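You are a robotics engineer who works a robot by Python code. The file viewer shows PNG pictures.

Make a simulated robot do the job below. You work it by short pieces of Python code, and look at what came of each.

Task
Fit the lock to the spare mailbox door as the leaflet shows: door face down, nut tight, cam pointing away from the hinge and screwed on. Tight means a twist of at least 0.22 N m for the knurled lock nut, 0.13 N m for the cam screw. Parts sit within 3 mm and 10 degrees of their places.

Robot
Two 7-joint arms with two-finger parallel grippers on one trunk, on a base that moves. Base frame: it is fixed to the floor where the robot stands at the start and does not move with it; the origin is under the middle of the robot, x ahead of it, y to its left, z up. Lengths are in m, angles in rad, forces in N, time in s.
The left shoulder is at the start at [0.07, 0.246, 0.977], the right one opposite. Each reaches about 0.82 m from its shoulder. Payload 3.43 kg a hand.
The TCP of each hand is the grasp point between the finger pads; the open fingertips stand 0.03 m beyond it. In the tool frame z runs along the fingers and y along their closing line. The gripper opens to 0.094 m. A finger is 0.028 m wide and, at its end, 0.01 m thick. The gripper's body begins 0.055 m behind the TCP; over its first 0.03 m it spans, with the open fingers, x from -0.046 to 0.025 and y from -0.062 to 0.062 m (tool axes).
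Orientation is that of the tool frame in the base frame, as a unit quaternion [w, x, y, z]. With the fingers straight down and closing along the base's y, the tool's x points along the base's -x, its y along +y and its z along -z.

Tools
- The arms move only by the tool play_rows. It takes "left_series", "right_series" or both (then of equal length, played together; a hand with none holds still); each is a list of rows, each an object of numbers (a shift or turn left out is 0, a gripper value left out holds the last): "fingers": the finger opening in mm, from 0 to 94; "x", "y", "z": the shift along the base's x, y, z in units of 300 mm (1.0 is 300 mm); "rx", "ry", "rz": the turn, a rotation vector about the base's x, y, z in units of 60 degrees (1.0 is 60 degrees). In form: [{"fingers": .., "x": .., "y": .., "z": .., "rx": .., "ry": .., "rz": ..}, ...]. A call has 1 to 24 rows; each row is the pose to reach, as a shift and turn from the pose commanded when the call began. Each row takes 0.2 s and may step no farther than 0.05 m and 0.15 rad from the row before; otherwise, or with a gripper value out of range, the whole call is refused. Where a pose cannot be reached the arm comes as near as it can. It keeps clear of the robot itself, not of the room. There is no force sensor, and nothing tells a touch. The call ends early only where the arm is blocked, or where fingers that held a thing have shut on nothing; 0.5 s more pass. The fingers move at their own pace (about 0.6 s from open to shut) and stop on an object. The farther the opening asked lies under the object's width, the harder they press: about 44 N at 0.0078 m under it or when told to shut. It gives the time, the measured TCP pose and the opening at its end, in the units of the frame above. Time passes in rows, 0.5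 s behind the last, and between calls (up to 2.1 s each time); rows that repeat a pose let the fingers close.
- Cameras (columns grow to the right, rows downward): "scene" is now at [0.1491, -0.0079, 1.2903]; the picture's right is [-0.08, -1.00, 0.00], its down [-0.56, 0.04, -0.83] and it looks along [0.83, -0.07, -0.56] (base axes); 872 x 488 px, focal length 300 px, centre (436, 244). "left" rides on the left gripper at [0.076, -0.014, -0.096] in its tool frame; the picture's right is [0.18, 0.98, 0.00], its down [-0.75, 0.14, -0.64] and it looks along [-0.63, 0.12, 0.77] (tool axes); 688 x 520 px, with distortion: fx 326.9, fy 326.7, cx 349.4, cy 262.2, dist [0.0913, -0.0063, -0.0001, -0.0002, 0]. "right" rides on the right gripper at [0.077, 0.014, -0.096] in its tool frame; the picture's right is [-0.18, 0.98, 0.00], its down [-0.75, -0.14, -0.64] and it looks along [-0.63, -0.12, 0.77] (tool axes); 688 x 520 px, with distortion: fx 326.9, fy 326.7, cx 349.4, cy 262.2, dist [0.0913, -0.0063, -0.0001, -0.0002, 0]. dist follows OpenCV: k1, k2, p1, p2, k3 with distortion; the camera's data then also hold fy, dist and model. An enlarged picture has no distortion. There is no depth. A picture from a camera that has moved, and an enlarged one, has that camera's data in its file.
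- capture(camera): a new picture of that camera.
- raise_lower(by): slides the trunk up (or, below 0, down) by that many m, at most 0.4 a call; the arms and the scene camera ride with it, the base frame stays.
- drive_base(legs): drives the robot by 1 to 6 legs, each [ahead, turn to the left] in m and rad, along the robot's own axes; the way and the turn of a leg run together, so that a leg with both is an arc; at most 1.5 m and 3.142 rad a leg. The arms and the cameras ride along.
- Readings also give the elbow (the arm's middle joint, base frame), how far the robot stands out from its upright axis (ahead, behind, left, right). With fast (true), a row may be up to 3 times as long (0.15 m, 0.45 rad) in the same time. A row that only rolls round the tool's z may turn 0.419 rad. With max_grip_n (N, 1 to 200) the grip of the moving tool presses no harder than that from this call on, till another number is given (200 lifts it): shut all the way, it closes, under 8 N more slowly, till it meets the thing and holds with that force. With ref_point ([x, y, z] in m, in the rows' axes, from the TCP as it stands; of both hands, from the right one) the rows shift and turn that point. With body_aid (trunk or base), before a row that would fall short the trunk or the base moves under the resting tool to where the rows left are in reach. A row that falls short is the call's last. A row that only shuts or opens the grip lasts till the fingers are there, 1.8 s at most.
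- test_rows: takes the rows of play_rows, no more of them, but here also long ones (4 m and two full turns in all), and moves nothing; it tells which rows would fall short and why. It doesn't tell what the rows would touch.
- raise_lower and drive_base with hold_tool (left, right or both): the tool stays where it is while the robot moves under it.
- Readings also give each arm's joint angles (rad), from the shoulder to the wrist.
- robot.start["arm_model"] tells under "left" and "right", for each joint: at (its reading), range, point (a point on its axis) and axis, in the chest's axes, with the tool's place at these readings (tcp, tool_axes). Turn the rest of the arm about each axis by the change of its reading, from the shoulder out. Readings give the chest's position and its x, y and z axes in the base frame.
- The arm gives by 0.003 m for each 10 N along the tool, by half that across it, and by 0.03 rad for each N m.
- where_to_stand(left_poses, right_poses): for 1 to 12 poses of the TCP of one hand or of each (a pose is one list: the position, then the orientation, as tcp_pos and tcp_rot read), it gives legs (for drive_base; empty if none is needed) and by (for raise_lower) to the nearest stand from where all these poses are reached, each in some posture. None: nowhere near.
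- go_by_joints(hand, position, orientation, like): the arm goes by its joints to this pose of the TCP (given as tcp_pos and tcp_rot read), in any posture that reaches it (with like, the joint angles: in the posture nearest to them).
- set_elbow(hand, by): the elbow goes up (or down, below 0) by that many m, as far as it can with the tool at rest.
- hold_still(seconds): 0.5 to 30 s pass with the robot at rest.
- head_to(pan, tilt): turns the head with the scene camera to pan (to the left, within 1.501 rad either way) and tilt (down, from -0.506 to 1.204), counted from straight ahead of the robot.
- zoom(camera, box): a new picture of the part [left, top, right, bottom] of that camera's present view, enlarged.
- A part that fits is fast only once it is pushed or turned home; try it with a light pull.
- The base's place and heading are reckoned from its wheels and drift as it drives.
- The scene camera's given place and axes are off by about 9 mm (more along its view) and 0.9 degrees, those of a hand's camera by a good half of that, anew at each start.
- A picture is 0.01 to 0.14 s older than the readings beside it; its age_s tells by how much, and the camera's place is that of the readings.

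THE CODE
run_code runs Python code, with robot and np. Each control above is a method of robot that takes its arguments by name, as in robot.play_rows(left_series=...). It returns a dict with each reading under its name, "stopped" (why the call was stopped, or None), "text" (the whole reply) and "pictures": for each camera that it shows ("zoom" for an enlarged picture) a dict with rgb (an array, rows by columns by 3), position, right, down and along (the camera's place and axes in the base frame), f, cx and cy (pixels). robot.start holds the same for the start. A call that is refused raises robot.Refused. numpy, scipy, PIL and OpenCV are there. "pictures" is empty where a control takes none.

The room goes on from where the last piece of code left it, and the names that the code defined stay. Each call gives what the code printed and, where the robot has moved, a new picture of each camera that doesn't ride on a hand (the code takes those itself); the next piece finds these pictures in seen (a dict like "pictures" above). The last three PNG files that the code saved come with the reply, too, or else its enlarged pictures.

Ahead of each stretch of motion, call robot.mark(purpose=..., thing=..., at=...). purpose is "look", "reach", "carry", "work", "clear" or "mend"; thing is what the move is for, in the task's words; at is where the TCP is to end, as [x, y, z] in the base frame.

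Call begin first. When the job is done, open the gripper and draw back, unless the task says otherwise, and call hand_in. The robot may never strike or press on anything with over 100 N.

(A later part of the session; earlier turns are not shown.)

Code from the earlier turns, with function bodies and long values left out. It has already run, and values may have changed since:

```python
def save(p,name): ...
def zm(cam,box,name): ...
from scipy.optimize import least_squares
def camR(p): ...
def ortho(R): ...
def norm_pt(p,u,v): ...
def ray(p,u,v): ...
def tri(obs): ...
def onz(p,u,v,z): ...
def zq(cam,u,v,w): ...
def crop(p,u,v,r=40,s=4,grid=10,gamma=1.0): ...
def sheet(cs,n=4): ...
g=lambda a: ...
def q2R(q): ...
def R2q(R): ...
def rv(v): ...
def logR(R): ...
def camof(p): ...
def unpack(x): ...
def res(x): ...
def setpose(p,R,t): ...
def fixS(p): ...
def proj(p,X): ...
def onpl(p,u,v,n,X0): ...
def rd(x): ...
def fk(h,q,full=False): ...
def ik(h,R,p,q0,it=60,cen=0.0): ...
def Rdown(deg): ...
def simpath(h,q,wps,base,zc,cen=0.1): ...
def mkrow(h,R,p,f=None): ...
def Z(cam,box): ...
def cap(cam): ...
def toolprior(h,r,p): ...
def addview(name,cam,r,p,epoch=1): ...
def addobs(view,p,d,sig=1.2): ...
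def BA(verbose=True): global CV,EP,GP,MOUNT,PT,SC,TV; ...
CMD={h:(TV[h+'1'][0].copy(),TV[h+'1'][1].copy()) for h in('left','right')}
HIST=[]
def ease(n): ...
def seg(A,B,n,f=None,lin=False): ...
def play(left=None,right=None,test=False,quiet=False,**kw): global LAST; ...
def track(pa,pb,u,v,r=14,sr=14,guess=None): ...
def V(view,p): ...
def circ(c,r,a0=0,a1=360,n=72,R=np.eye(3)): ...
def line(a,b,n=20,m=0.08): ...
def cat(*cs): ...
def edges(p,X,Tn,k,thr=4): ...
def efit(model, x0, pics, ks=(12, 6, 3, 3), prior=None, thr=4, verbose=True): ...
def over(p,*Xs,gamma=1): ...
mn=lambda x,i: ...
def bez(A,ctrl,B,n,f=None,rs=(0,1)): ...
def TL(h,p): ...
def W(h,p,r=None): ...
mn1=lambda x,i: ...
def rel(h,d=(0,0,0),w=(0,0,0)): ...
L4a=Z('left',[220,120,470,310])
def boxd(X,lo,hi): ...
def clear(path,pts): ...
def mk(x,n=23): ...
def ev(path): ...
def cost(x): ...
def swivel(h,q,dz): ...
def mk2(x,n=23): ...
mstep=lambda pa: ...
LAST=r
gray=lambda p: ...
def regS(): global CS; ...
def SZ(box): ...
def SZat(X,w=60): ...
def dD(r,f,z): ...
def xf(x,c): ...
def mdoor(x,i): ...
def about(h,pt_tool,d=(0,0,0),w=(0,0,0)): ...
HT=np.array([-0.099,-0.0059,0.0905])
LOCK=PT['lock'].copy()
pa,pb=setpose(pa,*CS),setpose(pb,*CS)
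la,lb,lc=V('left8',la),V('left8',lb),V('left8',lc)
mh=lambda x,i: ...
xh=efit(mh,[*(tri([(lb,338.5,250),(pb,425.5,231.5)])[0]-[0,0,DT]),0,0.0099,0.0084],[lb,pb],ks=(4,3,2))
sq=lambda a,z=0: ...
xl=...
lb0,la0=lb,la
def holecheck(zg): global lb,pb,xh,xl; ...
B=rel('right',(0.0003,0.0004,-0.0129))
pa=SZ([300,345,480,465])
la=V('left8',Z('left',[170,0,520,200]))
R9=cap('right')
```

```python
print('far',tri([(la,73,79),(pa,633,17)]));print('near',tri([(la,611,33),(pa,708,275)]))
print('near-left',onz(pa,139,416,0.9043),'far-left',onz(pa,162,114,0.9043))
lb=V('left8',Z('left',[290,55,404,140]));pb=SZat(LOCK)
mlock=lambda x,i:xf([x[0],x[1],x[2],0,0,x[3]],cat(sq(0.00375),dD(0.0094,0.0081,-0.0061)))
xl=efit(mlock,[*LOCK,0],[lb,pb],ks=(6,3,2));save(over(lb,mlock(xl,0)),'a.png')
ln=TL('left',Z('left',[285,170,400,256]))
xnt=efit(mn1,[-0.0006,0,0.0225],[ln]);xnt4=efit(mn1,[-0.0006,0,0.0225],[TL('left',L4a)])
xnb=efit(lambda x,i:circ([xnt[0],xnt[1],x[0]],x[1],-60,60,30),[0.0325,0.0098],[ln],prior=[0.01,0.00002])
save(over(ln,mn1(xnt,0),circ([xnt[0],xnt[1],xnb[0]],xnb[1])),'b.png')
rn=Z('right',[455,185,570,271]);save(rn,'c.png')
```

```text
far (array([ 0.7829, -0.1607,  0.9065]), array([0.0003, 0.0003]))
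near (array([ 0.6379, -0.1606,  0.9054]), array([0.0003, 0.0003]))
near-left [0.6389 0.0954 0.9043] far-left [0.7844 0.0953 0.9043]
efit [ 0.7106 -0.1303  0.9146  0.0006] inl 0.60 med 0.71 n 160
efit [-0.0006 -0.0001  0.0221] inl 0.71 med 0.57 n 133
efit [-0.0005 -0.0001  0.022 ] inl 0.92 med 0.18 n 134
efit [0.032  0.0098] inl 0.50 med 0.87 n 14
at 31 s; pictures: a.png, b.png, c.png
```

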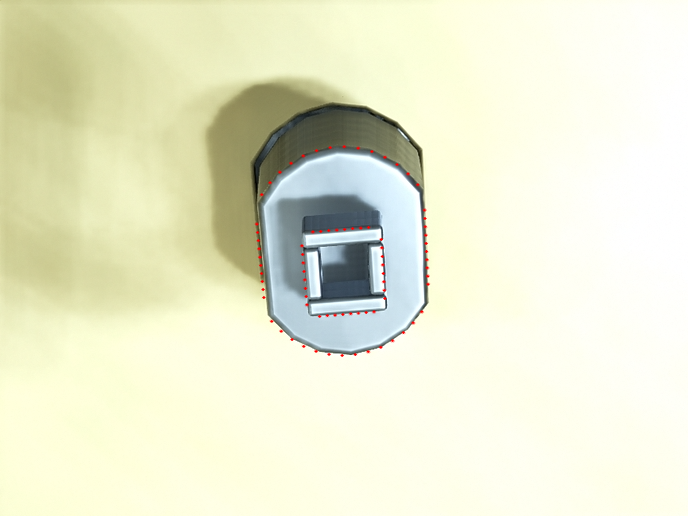

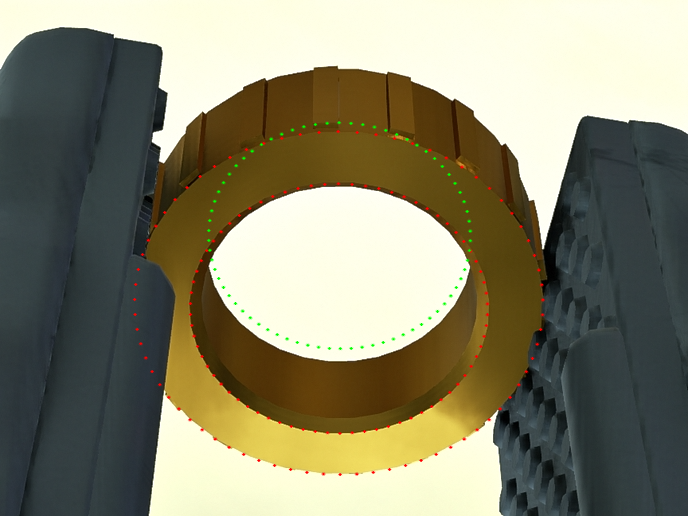

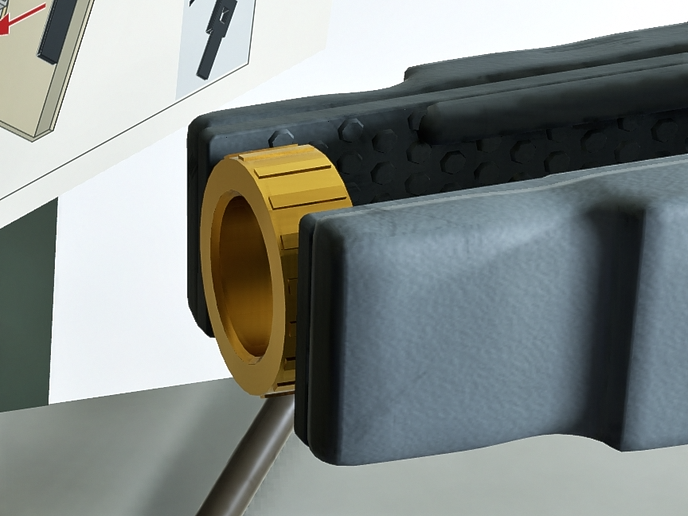

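```python
print((TV['left8'][1]-CMD['left'][1])*1e3,logR(TV['left8'][0]@CMD['left'][0].T)*1e3)
CMD['left']=(TV['left8'][0].copy(),TV['left8'][1].copy())
LOCK=np.array([0.7106,-0.1302,0.9148]);NT=np.array([-0.00055,-0.0001,0])
B0=rel('right',(0,0,-0.0005))
view=(CMD['right'][0],np.array([0.582,-0.138,0.925]))
Rp=[(*B0,27)]*2+bez(B0,[[0.575,-0.027,0.897],[0.582,-0.04,0.925]],view,9,27)
Rn=Rdown(255);pre=(Rn,np.array([LOCK[0],LOCK[1],0.9440])-Rn@NT)
Lp=[(*CMD['left'],0)]*3+bez(CMD['left'],[pre[1]+[0,0,0.045]],pre,8,0)
play(Lp,Rp,test=True)
robot.mark(purpose='carry',thing='lock nut (left hand); the right hand lets go of the door',at=[float(v) for v in pre[1]])
r=play(Lp,Rp)
L10=cap('left');R10=cap('right');ST10=r;regS()
ln=Z('left',[285,160,400,246]);save(ln,'a.png');save(R10,'b.png')
pr=W('right',R10);u,v=proj(pr,LOCK)[0];RBOX=[u-57,v-43,u+57,v+43];rn=Z('right',RBOX);save(rn,'c.png');print(RBOX)
```

```text
[ 0.9409 -0.032  -0.7811] [4.4368 0.6192 4.8701]
every row is in reach
34.1 left [ 0.7101 -0.1282  0.9432] dp mm [-0.3  2.5 -0.8] dr mrad [-3.7  4.8  5.2] gap 0.028 q [2.182, -0.271, 0.532, 1.367, -0.112, -1.0, 2.524] elbow [0.5414, 0.0871, 1.3299] chest [0.2126, -0.0179, 1.1952]
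34.1 right [ 0.5831 -0.1401  0.9266] dp mm [ 1.1 -2.1  1.6] dr mrad [-5.   2.1 -3. ] gap 0.0265 q [1.009, 0.616, 1.045, 2.208, -1.613, 2.131, -0.429] elbow [0.4166, -0.4486, 1.0497] chest [0.2126, -0.0179, 1.1952]
["left joints allow a turn about the tool's z of: [6.283, -0.349]", "right joints allow a turn about the tool's z of: [3.316, -2.443]"]
regS n 35 med px 0.03 rot [0.3874 0.0233 0.412 ] shift at table [-0.0405 -0.1906 -0.1186]
[np.float64(269.7428970240323), np.float64(81.46762020081863), np.float64(383.7428970240323), np.float64(167.46762020081863)]
at 34 s; pictures: scene, a.png, b.png, c.png
```

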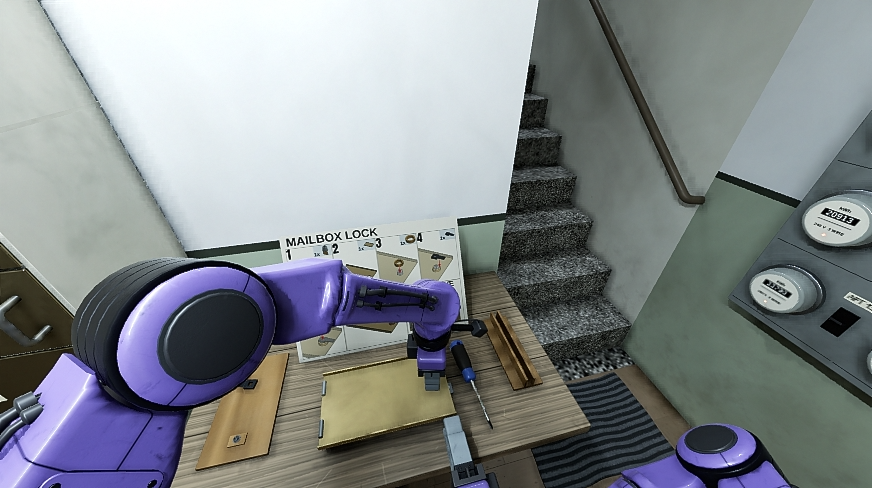

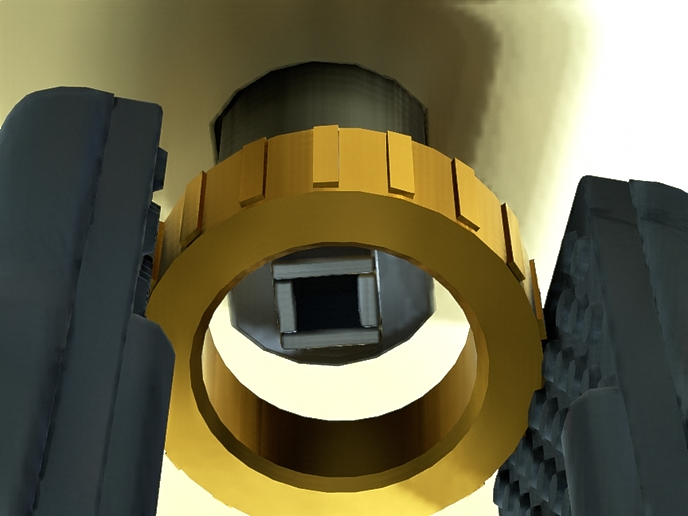

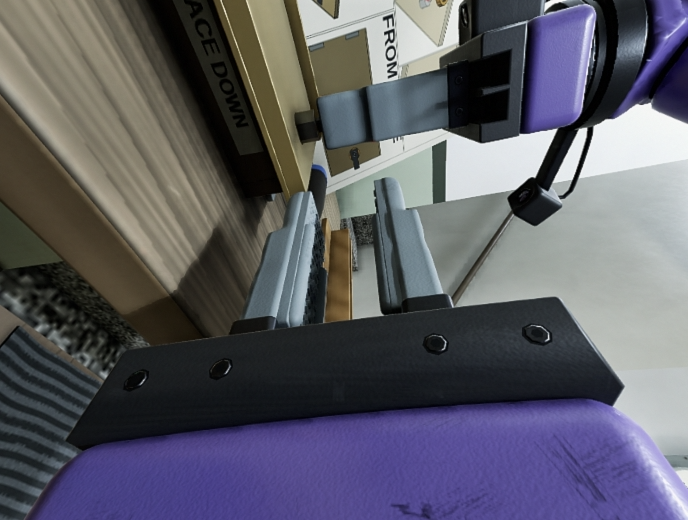

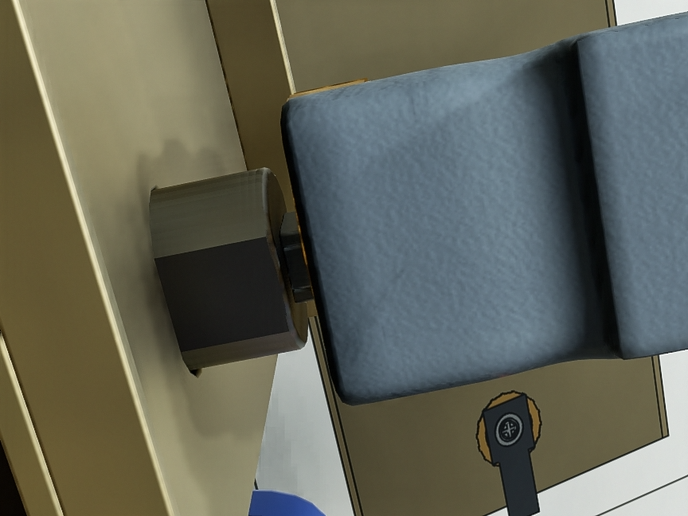

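```python
def pnp(p,pts,sr=0.0015,st_=0.001,sp=1.0):
    R0_,t0=ortho(camR(p)),np.array(p['position']);X=np.array([a for a,_ in pts]);U=np.array([b for _,b in pts])
    f=lambda x:setpose(p,rv(x[:3])@R0_,t0+x[3:])
    s=least_squares(lambda x:np.r_[(proj(f(x),X)-U).ravel()/sp,x[:3]/sr,x[3:]/st_],np.zeros(6),x_scale=1e-3)
    print('pnp',s.x*1e3,np.round(s.fun[:-6]*sp,1));return f(s.x)
rn=W('right',rn)
rn=pnp(rn,[(LOCK+[-0.0081,0.0049,-0.0061],(271,236)),(LOCK+[-0.0081,-0.0049,-0.0061],(288,331))])
CR=(ortho(camR(rn)),rn['position'].copy())
for uv in[(155,258),(182,350)]: print('plate level',onpl(rn,*uv,[1,0,0],LOCK-[0.0081,0,0]))
p=TL('left',ln);uvs=[(272,264),(377,257),(381,341),(281,350)]
for z in(0.028,0.0286,0.0295):
    Q=np.array([onz(p,*uv,z) for uv in uvs]);print(z,Q.mean(0)*1e3,np.linalg.norm(Q-np.roll(Q,1,0),axis=1)*1e3)
Rt,tt=toolprior('left',ST10,L10);print('left',tt,'lock in tool',Rt.T@(LOCK-tt)*1e3)
def fingers(gap):
    y=gap/2+0.0008;cs=[]
    for s in(1,-1): cs+=[line([0.0138,s*y,0.03],[-0.0138,s*y,0.03],14,0),line([0.0138,s*y,0.03],[0.0138,s*y,0],14,0),line([-0.0138,s*y,0.03],[-0.0138,s*y,0],14,0)]
    return cat(*cs)
save(over(rn,fingers(0.028)[0]@Rt.T+tt,circ(NT+[0,0,0.0315],0.0147)[0]@Rt.T+tt,xf([*LOCK,0,0,0],cat(sq(0.00375),dD(0.0094,0.0081,-0.0061))),gamma=0.7),'a.png')
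pl=W('left',ln);save(over(pl,xf([*LOCK,0,0,0],cat(sq(0.00375),dD(0.0094,0.0081,-0.0061),dD(0.0101,0.0085,-0.0193)))),'b.png')
```

```text
pnp [-0.7129 -0.1166 -0.2126  0.3315 -0.9077  0.1852] [-2.6  2.1  2.8 -2.1]
plate level [ 0.7025 -0.125   0.8962]
plate level [ 0.7025 -0.1351  0.8963]
0.028 [ 1.3332 -1.232  28.    ] [7.293  7.5348 7.0797 7.436 ]
0.0286 [ 0.9667 -1.1758 28.6   ] [7.3286 7.5716 7.1142 7.4723]
0.0295 [ 0.4169 -1.0914 29.5   ] [7.3821 7.6268 7.1661 7.5267]
left [ 0.7107 -0.129   0.9441] lock in tool [ 1.1265 -0.3017 29.2681]
at 34 s; pictures: a.png, b.png
```

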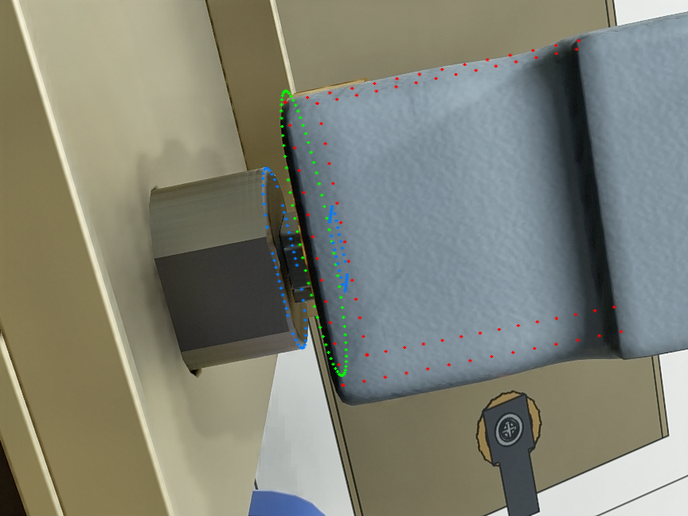

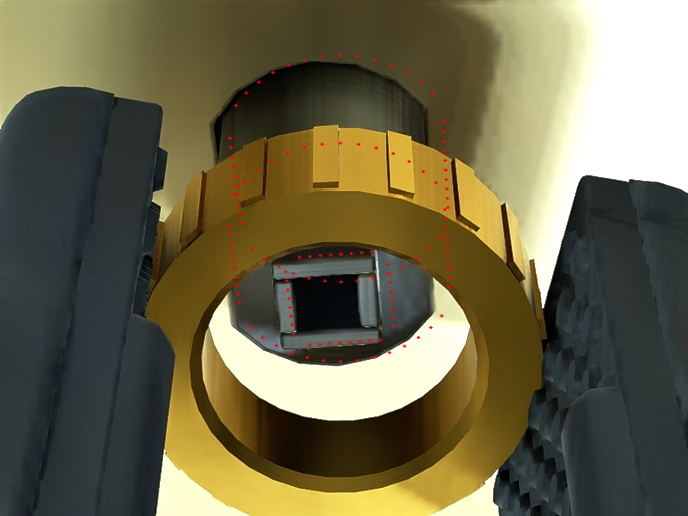

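```python
B=rel('left',(0.00064,-0.00147,-0.0026))
r=play(left=seg(CMD['left'],B,2,0))
def side(g_=0.7,name='c.png',extra=()):
    p=setpose(Z('right',RBOX),*CR);im=over(p,*extra,gamma=g_)
    if name: save(np.ascontiguousarray(np.rot90(im)),name)
    return p
LB=[285,160,400,246]
ln0=ln;ln=Z('left',LB);save(ln,'a.png');rn=side()
u,v,c=track(ln0,ln,328,315,40,40);print(u,v,c);print(onz(TL('left',ln),u,v-12,0.0265)*1e3)
```

```text
35.0 left [ 0.7116 -0.1316  0.9398] dp mm [ 0.6  0.6 -1.6] dr mrad [-3.7  4.8  5.2] gap 0.028 q [2.171, -0.279, 0.531, 1.353, -0.11, -1.002, 2.524] elbow [0.5452, 0.0843, 1.3296] chest [0.2127, -0.0179, 1.1952]
["left joints allow a turn about the tool's z of: [6.283, -0.349]"]
317.44590798020363 292.3495731651783 0.6690959
[ 4.0244 -2.413  26.5   ]
at 35 s; pictures: scene, a.png, c.png
```

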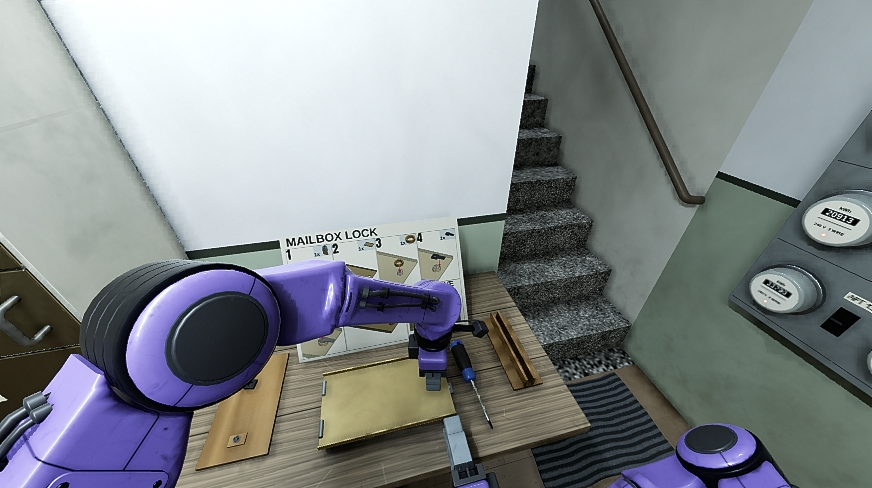

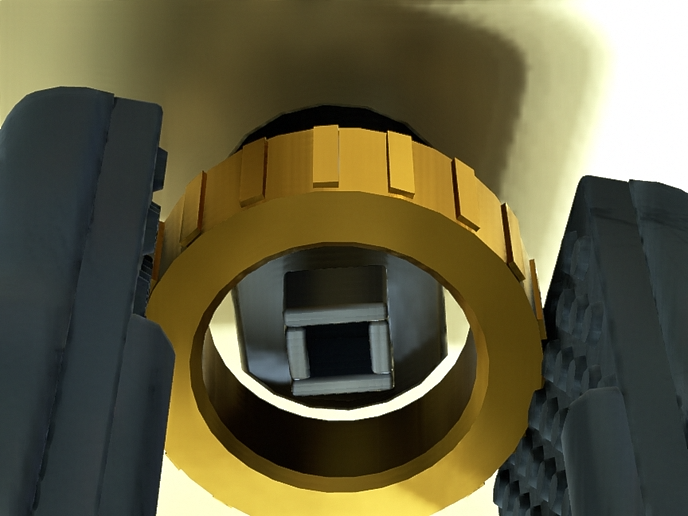

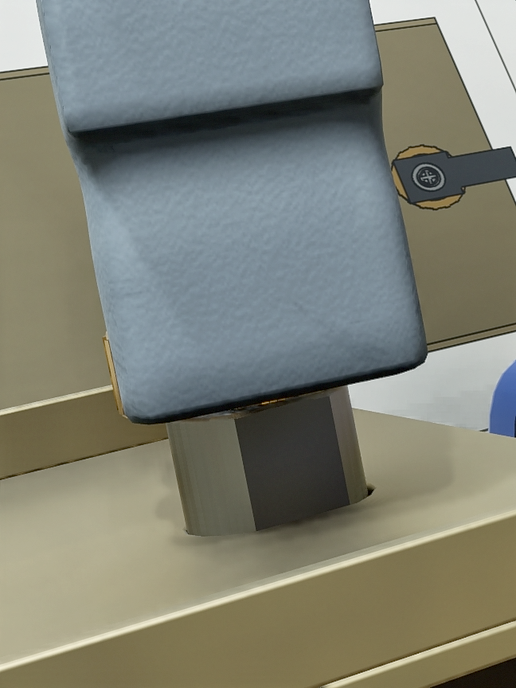

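```python
Q=np.array([onz(TL('left',ln),*uv,0.0265) for uv in[(283,310),(387,303),(394,388),(293,397)]]);e=Q.mean(0)-NT;e[2]=0;print(Q.mean(0)*1e3)
assert np.linalg.norm(e)<0.0006
rnA=rn;lnA=ln;zA=CMD['left'][1][2]
B=rel('left',CMD['left'][0]@e+[0,0,-0.0035])
r=play(left=seg(CMD['left'],B,3,0))
ln=Z('left',LB);save(ln,'a.png');rn=side()
def sidemove(pa,pb,u,v,x=0.688):
    u2,v2,c=track(pa,pb,u,v,22,45);d=onpl(pb,u2,v2,[1,0,0],[x,0,0])-onpl(pa,u,v,[1,0,0],[x,0,0]);print('side move mm',d*1e3,round(float(c),2));return d
sidemove(rnA,rn,687-133,75)
```

```text
[-1.5006  0.1092 26.5   ]
Traceback (most recent call last):
  File "code51", line 3, in <module>
    assert np.linalg.norm(e)<0.0006
           ^^^^^^^^^^^^^^^^^^^^^^^^
AssertionError
at 35 s; pictures: none, as the robot has not moved
```

```python
def fingfit(p,gap,R,t0,sgn=1):
    # fit the near finger's tip edge and the side edges of its pad
    y=sgn*(gap/2+0.0008)
    return None
for uv in[(687-423,135),(687-363,424)]: print(onpl(rn,*uv,Rt[:,1],tt+Rt[:,1]*0.02))
print('before');
for uv in[(282,108),(343,402)]: print(onpl(rn,*uv,Rt[:,1],tt+Rt[:,1]*0.02))
print('step now',onpl(rn,687-133,70,Rt[:,1],tt+Rt[:,1]*0.028),onpl(rn,687-87,382,Rt[:,1],tt+Rt[:,1]*0.028),'before',onpl(rn,577,38,Rt[:,1],tt+Rt[:,1]*0.028),onpl(rn,623,358,Rt[:,1],tt+Rt[:,1]*0.028))
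p=TL('left',ln)
ml=lambda x,i:xf([x[0],x[1],x[2],0,0,x[3]],cat(sq(0.00375),circ([0,0,0.0061],0.0094,130,230,20),line([0.001,0.0081,0.0061],[-0.0048,0.0081,0.0061],8),line([0.002,-0.0081,0.0061],[-0.0048,-0.0081,0.0061],8)))
x=efit(ml,[-0.0012,0,0.026,-0.26],[p],ks=(6,3,2),thr=2);save(over(p,ml(x,0),circ(NT+[0,0,0.0305],0.0098),gamma=0.7),'a.png')
```

```text
[ 0.6941 -0.1131  0.912 ]
[ 0.687  -0.1402  0.9121]
before
[ 0.6946 -0.1112  0.9143]
[ 0.6874 -0.1384  0.9145]
step now [ 0.6866 -0.1108  0.9413] [ 0.6793 -0.1381  0.9413] before [ 0.6871 -0.1086  0.9439] [ 0.6798 -0.1363  0.9439]
efit [-0.0034  0.0004  0.0293 -0.2562] inl 0.76 med 0.55 n 68
at 35 s; pictures: a.png
```

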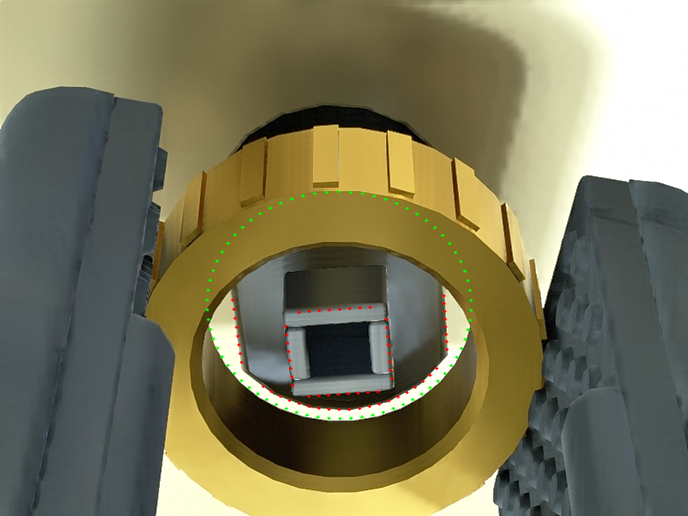

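```python
rnA=rn;lnA=ln;zA=CMD['left'][1][2]
e=CMD['left'][0]@np.array([-0.0009,0.0002,0])
r=play(left=[(*rel('left',e+[0,0,-dz]),0) for dz in(0.0005,0.002,0.0035)])
ln=Z('left',LB);save(ln,'a.png');rn=side()
def sidemove(pa,pb,u,v,x=0.686):
    u2,v2,c=track(pa,pb,u,v,22,45);d=onpl(pb,u2,v2,[1,0,0],[x,0,0])-onpl(pa,u,v,[1,0,0],[x,0,0]);print('side move mm',d*1e3,round(float(c),2));return d
sidemove(rnA,rn,687-133,75)
```

```text
36.0 left [ 0.7094 -0.1298  0.9374] dp mm [-1.6  1.5 -0.5] dr mrad [-3.7  4.8  5.2] gap 0.028 q [2.166, -0.279, 0.525, 1.354, -0.113, -0.993, 2.52] elbow [0.545, 0.083, 1.331] chest [0.2127, -0.0179, 1.1952]
["left joints allow a turn about the tool's z of: [6.283, -0.349]"]
side move mm [ 0.      1.0791 -3.3069] 0.99
at 36 s; pictures: scene, a.png, c.png
```

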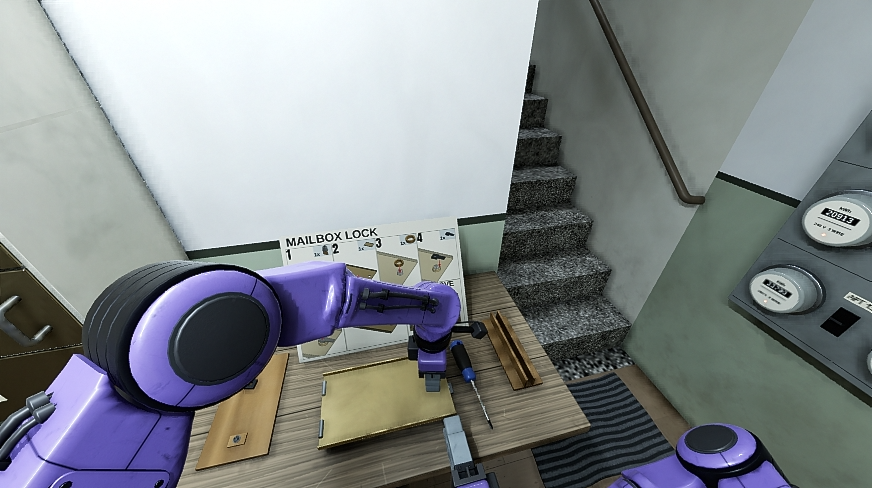

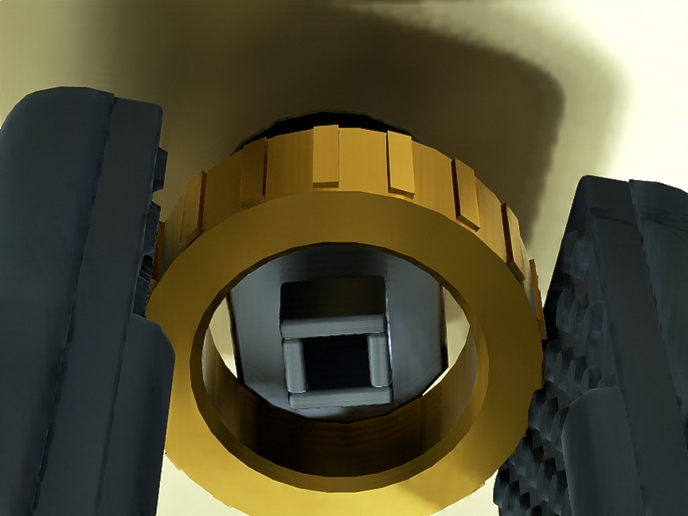

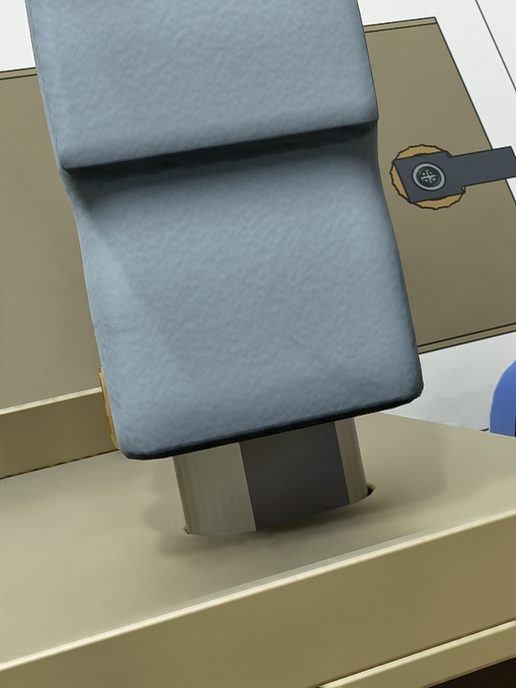

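```python
robot.mark(purpose='work',thing='lock nut',at=[float(LOCK[0]),float(LOCK[1]),0.928])
r=play(left=seg(CMD['left'],rel('left',(0,0,-0.003)),2,0))
ln=Z('left',LB);save(ln,'a.png');rn=side()
sidemove(rnA,rn,687-133,75) if False else None
u2,v2,c=track(rnA,rn,687-133,75,22,45,guess=(687-190,75));print((onpl(rn,u2,v2,[1,0,0],[.686,0,0])-onpl(rnA,687-133,75,[1,0,0],[.686,0,0]))*1e3,c,(CMD['left'][1][2]-zA)*1e3)
```

```text
36.6 left [ 0.7106 -0.1295  0.9361] dp mm [-0.4  1.8  1.2] dr mrad [-3.7  4.8  5.2] gap 0.028 q [2.161, -0.283, 0.524, 1.351, -0.113, -0.99, 2.519] elbow [0.5463, 0.0831, 1.327] chest [0.2127, -0.0179, 1.1952]
["left joints allow a turn about the tool's z of: [6.283, -0.349]"]
[ 0.      0.9747 -5.5832] 0.993783 -6.49999999999995
at 37 s; pictures: scene, a.png, c.png
```

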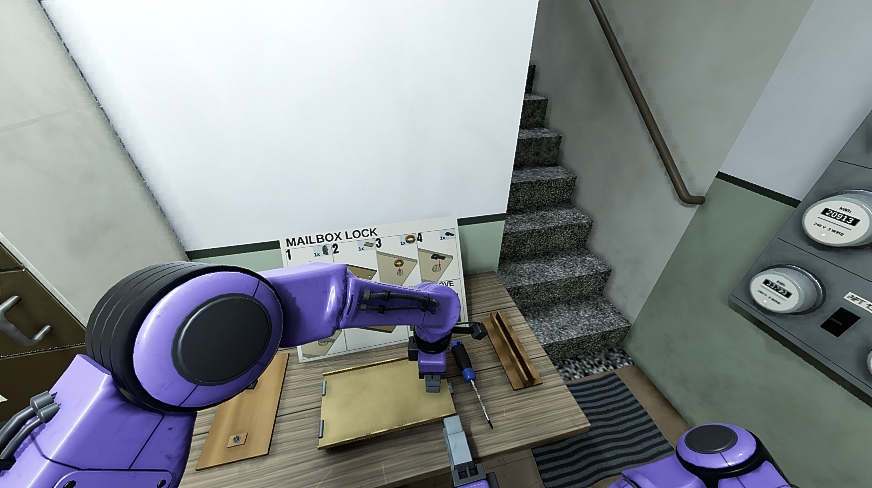

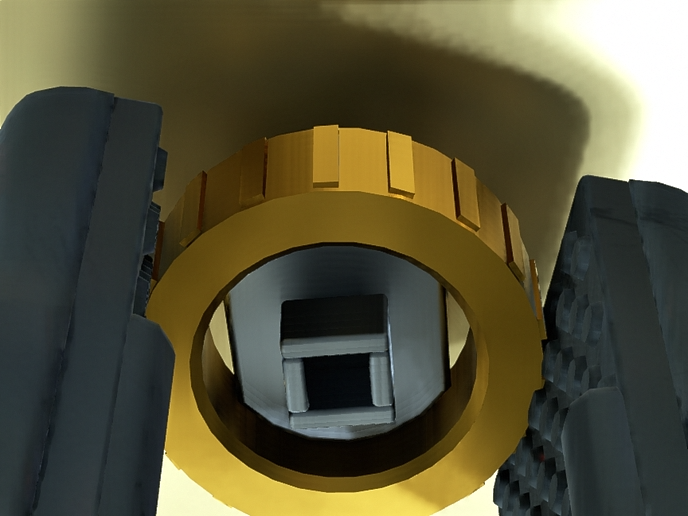

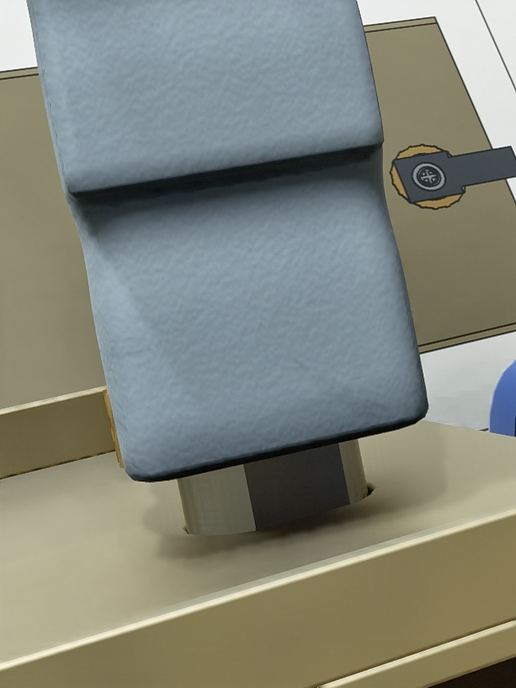

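```python
def turnrows(h,ang,dz=0,off=(0,0,0),step=0.36,f=0,d=(0,0,0)):
    n=int(np.ceil(abs(ang)/step));return [(*about(h,off,(np.array(d)+[0,0,dz])*k/n,(0,0,ang*k/n)),f) for k in range(1,n+1)]
rows=turnrows('left',-np.radians(95),-0.0012,NT)
try: r=play(left=rows)
except robot.Refused as ex:
    print('refused',ex);r=play(left=rows,fast=True)
ln=Z('left',LB);save(ln,'a.png');rn=side()
```

```text
38.3 left [ 0.7087 -0.1301  0.9332] dp mm [-2.1  0.4 -0.5] dr mrad [2.3 1.6 3.3] gap 0.028 q [1.977, -0.058, 0.815, 1.354, -0.572, -1.168, 1.176] elbow [0.5832, 0.1307, 1.2895] chest [0.2126, -0.0179, 1.1951]
["left joints allow a turn about the tool's z of: [4.538, -1.92]"]
at 38 s; pictures: scene, a.png, c.png
```

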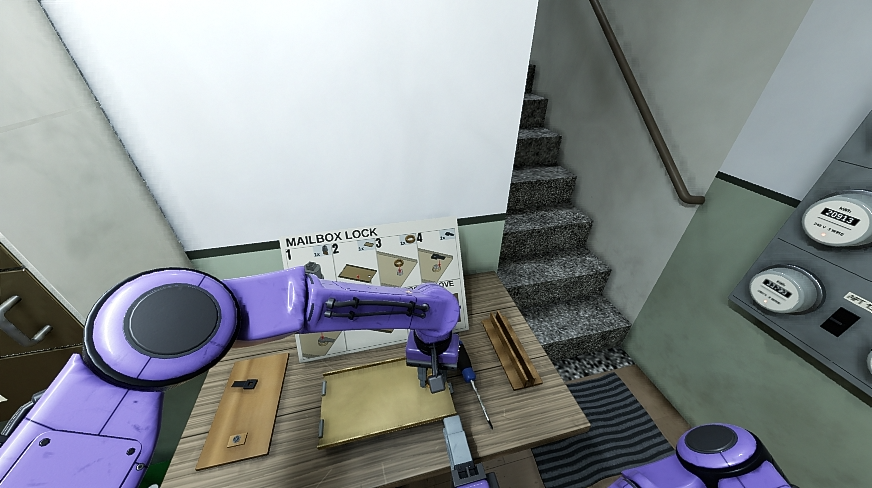

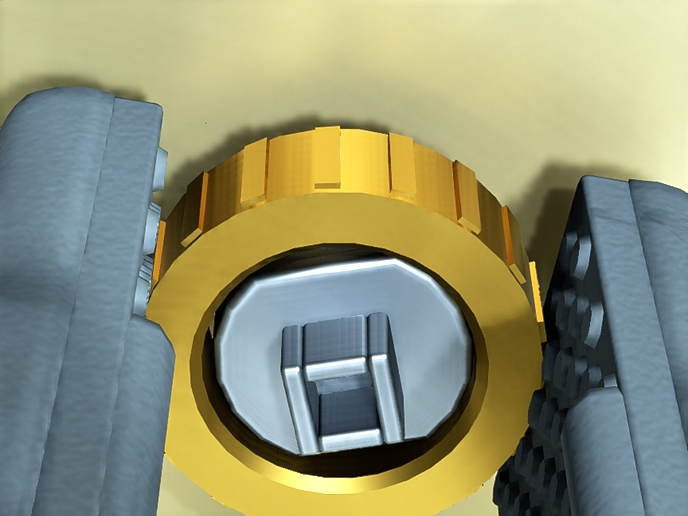

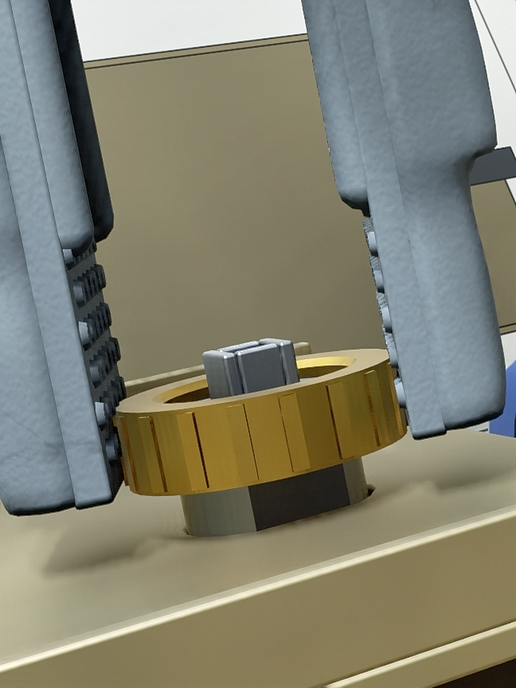

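```python
az=np.degrees(np.arctan2(*(CR[1]-LOCK)[1::-1]));print(az)
nv=np.array([np.cos(np.radians(az)),np.sin(np.radians(az)),0]);tv=np.array([-nv[1],nv[0],0])
def mns(x,i):
    c=LOCK*[1,1,0]+tv*x[0]
    return cat(circ(c+[0,0,x[1]],0.0145,az-70,az+70,30),circ(c+[0,0,x[2]],0.0147,az-70,az+70,30),circ(c+[0,0,x[1]],0.0106,az+30,az+140,14),circ(c+[0,0,x[1]],0.0106,az-140,az-30,14))
zt=onpl(rn,687-402,255,nv,LOCK+nv*0.0145)[2];zb=onpl(rn,687-480,268,nv,LOCK+nv*0.0147)[2]
xs=efit(mns,[0,zt,zb],[rn],ks=(5,3,2));print(zt,zb,CMD['left'][1])
side(extra=[mns(xs,0),xf([*LOCK,0,0,0],sq(0.00375))]);
```

```text
162.99968748936234
efit [0.0002 0.9107 0.9024] inl 0.75 med 0.42 n 63
0.9108316821890589 0.9024989861874749 [ 0.7108 -0.1305  0.9337]
at 38 s; pictures: c.png
```

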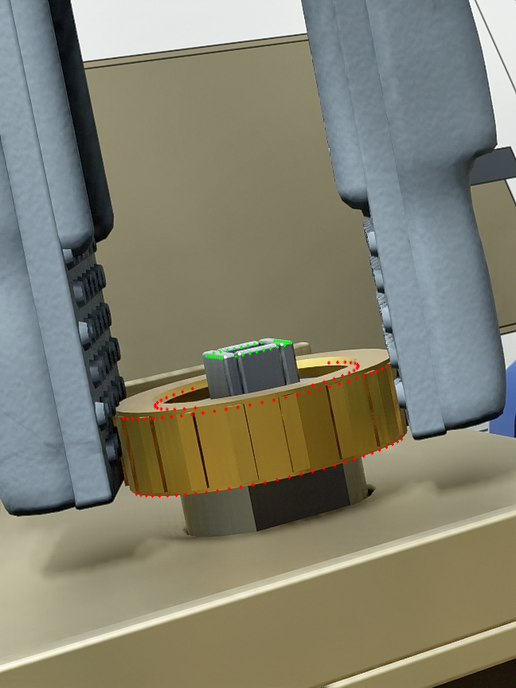

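```python
r=play(left=seg(CMD['left'],rel('left',(0,0,-0.003)),2,0))
ln=Z('left',LB);save(ln,'a.png');rnB=rn;rn=side(name=None)
d=sidemove(rnB,rn,687-425,195,x=0.696);sidemove(rnB,rn,687-205,360,x=0.70)
xs=efit(mns,xs+[0,d[2],d[2]],[rn],ks=(5,3,2));print(CMD['left'][1])
side(extra=[mns(xs,0),xf([*LOCK,0,0,0],sq(0.00375))]);
```

```text
39.0 left [ 0.7096 -0.1311  0.9312] dp mm [-1.2 -0.6  0.5] dr mrad [0.7 3.9 5.3] gap 0.028 q [1.974, -0.061, 0.813, 1.351, -0.574, -1.164, 1.175] elbow [0.5833, 0.1332, 1.2893] chest [0.2129, -0.0186, 1.1943]
["left joints allow a turn about the tool's z of: [4.538, -1.92]"]
side move mm [ 0.      0.0251 -1.4162] 0.93
side move mm [ 0.      0.0229 -1.4077] 0.98
efit [0.0003 0.9092 0.9009] inl 0.73 med 0.38 n 62
[ 0.7108 -0.1305  0.9307]
at 39 s; pictures: scene, a.png, c.png
```

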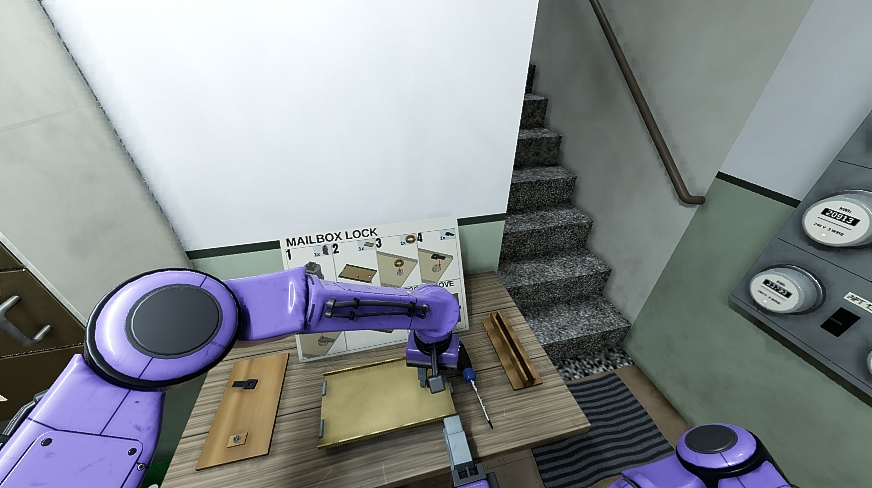

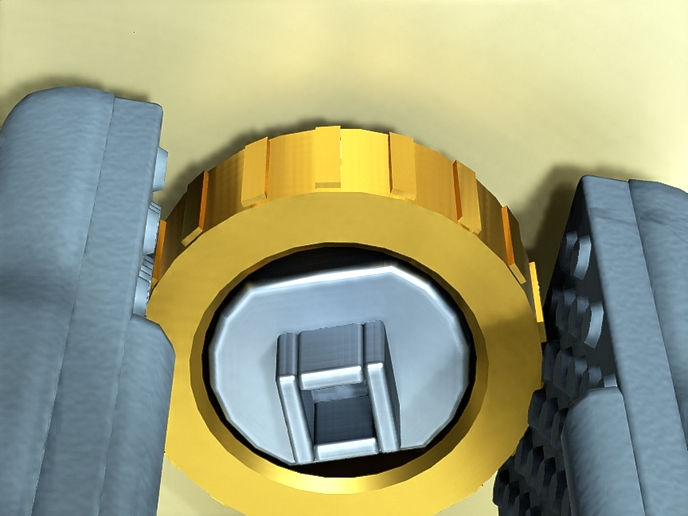

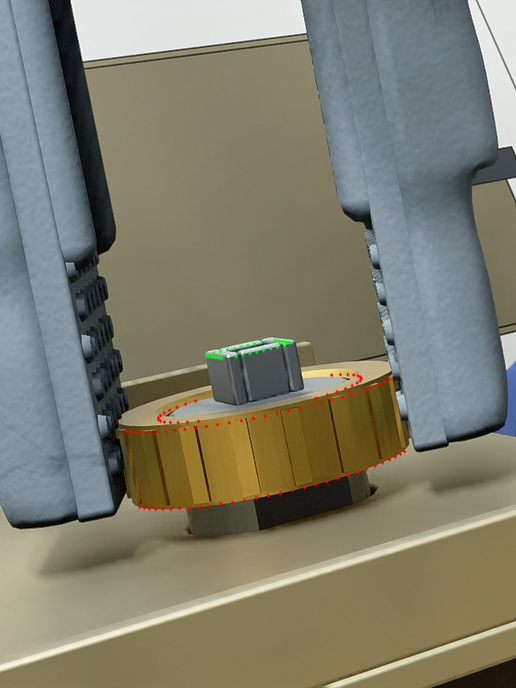

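```python
r=play(left=turnrows('left',-np.radians(178),-0.0015,NT))
ln=Z('left',LB);save(ln,'a.png');rnB=rn;rn=side(name=None)
def nutz(rn,zs):
    best=None
    for z in zs:
        x=efit(lambda x,i:mns([x[0],x[1],x[1]-0.0083],i),[0.0002,z],[rn],ks=(4,3,2),verbose=False)
        X,Tn=mns([x[0],x[1],x[1]-0.0083],0);e,n,ok=edges(rn,X,Tn,2);sc=np.sum(ok&(np.abs(((proj(rn,X)-e)*n).sum(1))<1))
        if best is None or sc>best[0]: best=(sc,x)
    print('nut lateral %.2f top %.4f  gap to plate %.2f mm score %d; cmd z-22.2: %.4f'%(best[1][0]*1e3,best[1][1],(best[1][1]-0.0083-0.8962)*1e3,best[0],CMD['left'][1][2]-0.0222))
    return np.r_[best[1],best[1][1]-0.0083]
xs=nutz(rn,np.arange(0.904,0.9101,0.0005))
side(extra=[mns(xs,0),xf([*LOCK,0,0,0],sq(0.00375))]);
```

```text
41.4 left [ 0.7119 -0.1306  0.9314] dp mm [0.1 0.4 2.2] dr mrad [-3.5 -9.6  1. ] gap 0.028 q [1.597, 0.15, 1.318, 1.354, -1.028, -1.585, -1.632] elbow [0.6111, 0.1782, 1.1978] chest [0.2115, -0.0174, 1.1974]
["left joints allow a turn about the tool's z of: [1.396, -5.236]"]
nut lateral -0.03 top 0.9093  gap to plate 4.77 mm score 56; cmd z-22.2: 0.9070
at 41 s; pictures: scene, a.png, c.png
```

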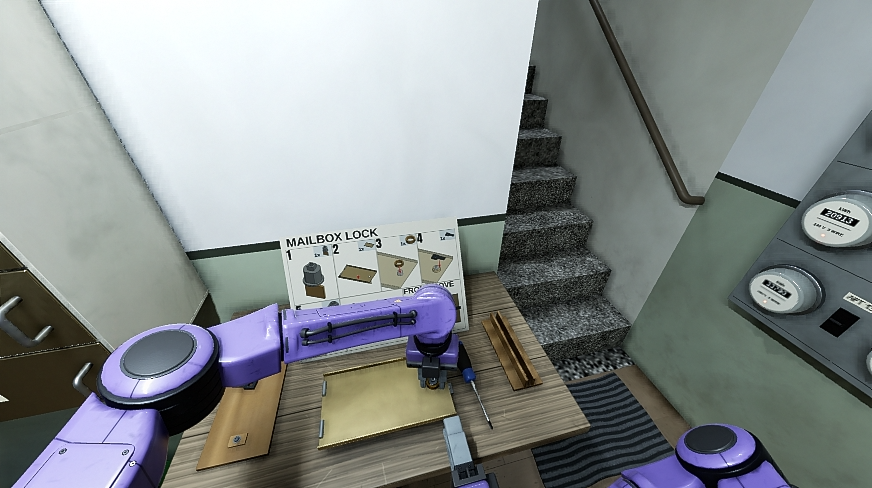

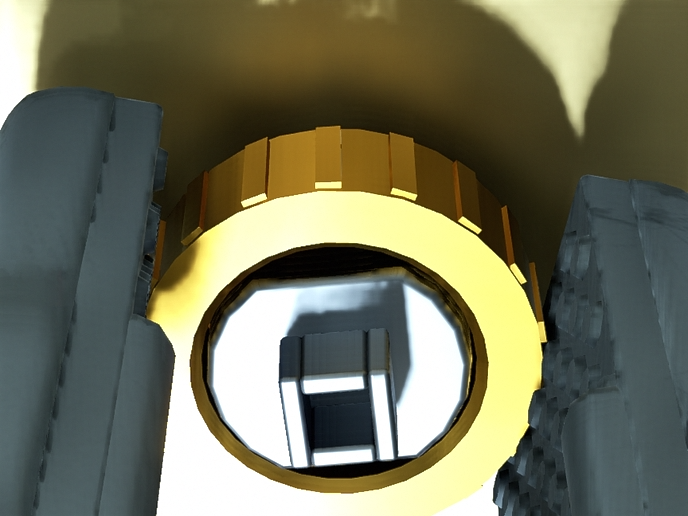

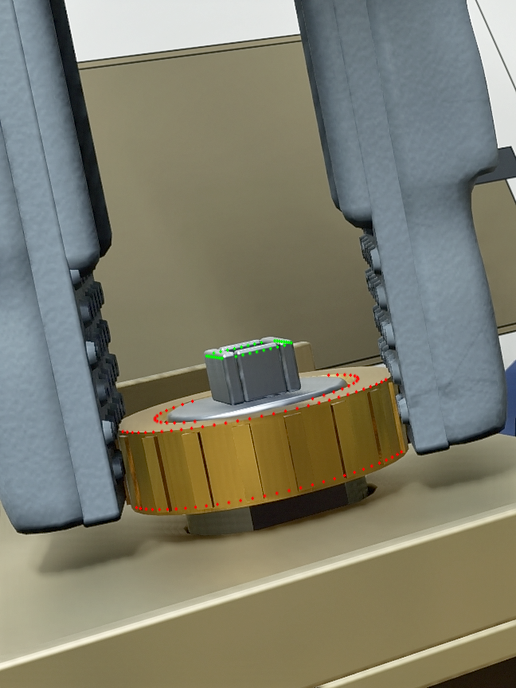

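```python
def yaw(h): R=CMD[h][0];return np.degrees(np.arctan2(R[1,0],R[0,0]))
print(yaw('left'))
r=play(left=turnrows('left',-np.radians(64),0.0,NT),max_grip_n=10)
ln=Z('left',LB);save(ln,'b.png')
def spin(h,a0,a1,p0,p1,f,step=0.41):
    n=int(np.ceil(abs(np.radians(a1-a0))/step));return [(Rdown(a0+(a1-a0)*k/n),np.array(p0)+(np.array(p1)-np.array(p0))*k/n,f) for k in range(1,n+1)]
# rows are rotation vectors from the call's start: keep them continuous past half a turn
def mkrows(h,path):
    out=[];wp=np.zeros(3)
    for R,p,f in path:
        r=mkrow(h,R,p,f);w=np.array([r['rx'],r['ry'],r['rz']])*np.radians(60);a=np.linalg.norm(w)
        if a>1e-6: w=min([w*(1+k*2*np.pi/a) for k in(-1,0,1)],key=lambda v:np.linalg.norm(v-wp))
        wp=w;r['rx'],r['ry'],r['rz']=[float(v) for v in w/np.radians(60)];out.append(r)
    return out
def play(left=None,right=None,test=False,quiet=False,**kw):
    global LAST
    ser={h:list(v) for h,v in(('left',left),('right',right)) if v}
    n=max(len(v) for v in ser.values())
    for h in ser: ser[h]+=[ser[h][-1]]*(n-len(ser[h]))
    a={h+'_series':mkrows(h,v) for h,v in ser.items()}
    if test: t=robot.test_rows(**a)['text'];print(t);return 'every row' in t
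    r=robot.play_rows(**a,**kw);LAST=r
    for h,v in ser.items():
        CMD[h]=(v[-1][0].copy(),np.array(v[-1][1],float))
        Rm,pm=q2R(r[h+'_tcp_rot']),np.array(r[h+'_tcp_pos'])
        HIST.append((h,CMD[h],(Rm,pm),r[h+'_joint angles'],r[h+'_finger_gap']))
        if not quiet: print(r['time_s'],h,pm,'dp mm',np.round((pm-CMD[h][1])*1e3,1),'dr mrad',np.round(logR(Rm@CMD[h][0].T)*1e3,1),'gap',r[h+'_finger_gap'],'q',r[h+'_joint angles'],'elbow',r[h+'_elbow'])
    ex=[l for l in r['text'].split('\n') if not l.startswith(('time_s','left_','right_','trunk','robot x','stands','chest','head'))]
    if ex: print(ex)
    if r['stopped']: raise RuntimeError('STOPPED '+str(r['stopped']))
    return r
AX=np.array([LOCK[0],LOCK[1]-0.0005,0])
path=[(*CMD['left'],42)]+spin('left',-82,255.5,CMD['left'][1],AX+[0,0,0.9318],42)
print(mkrows('left',path)[-1]);assert play(left=path,test=True)
r=play(left=path)
ln=Z('left',[255,140,430,271]);save(ln,'a.png');rn=side()
```

```text
-17.999999999999993
42.8 left [ 0.7113 -0.1316  0.9293] dp mm [ 0.  -0.3  0.1] dr mrad [-5.4 -3.2  7.6] gap 0.028 q [1.494, 0.169, 1.454, 1.353, -1.098, -1.709, -2.69] elbow [0.6096, 0.1877, 1.1705] chest [0.2121, -0.0174, 1.1945]
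["left joints allow a turn about the tool's z of: [0.349, -6.283]"]
{'x': -0.0021909012466277598, 'y': 0.002024892317410617, 'z': 0.008666666666666453, 'rx': -4.873497939277601e-16, 'ry': -3.300449404642156e-17, 'rz': 5.625, 'fingers': 42.0}
every row is in reach
46.9 left [ 0.711  -0.1299  0.931 ] dp mm [ 0.4  0.8 -0.8] dr mrad [-4.4 -0.9  3.7] gap 0.0421 q [2.152, -0.278, 0.527, 1.356, -0.136, -0.979, 2.532] elbow [0.5444, 0.0825, 1.3234]
["left joints allow a turn about the tool's z of: [6.283, -0.349]"]
at 47 s; pictures: scene, b.png, a.png, c.png
```

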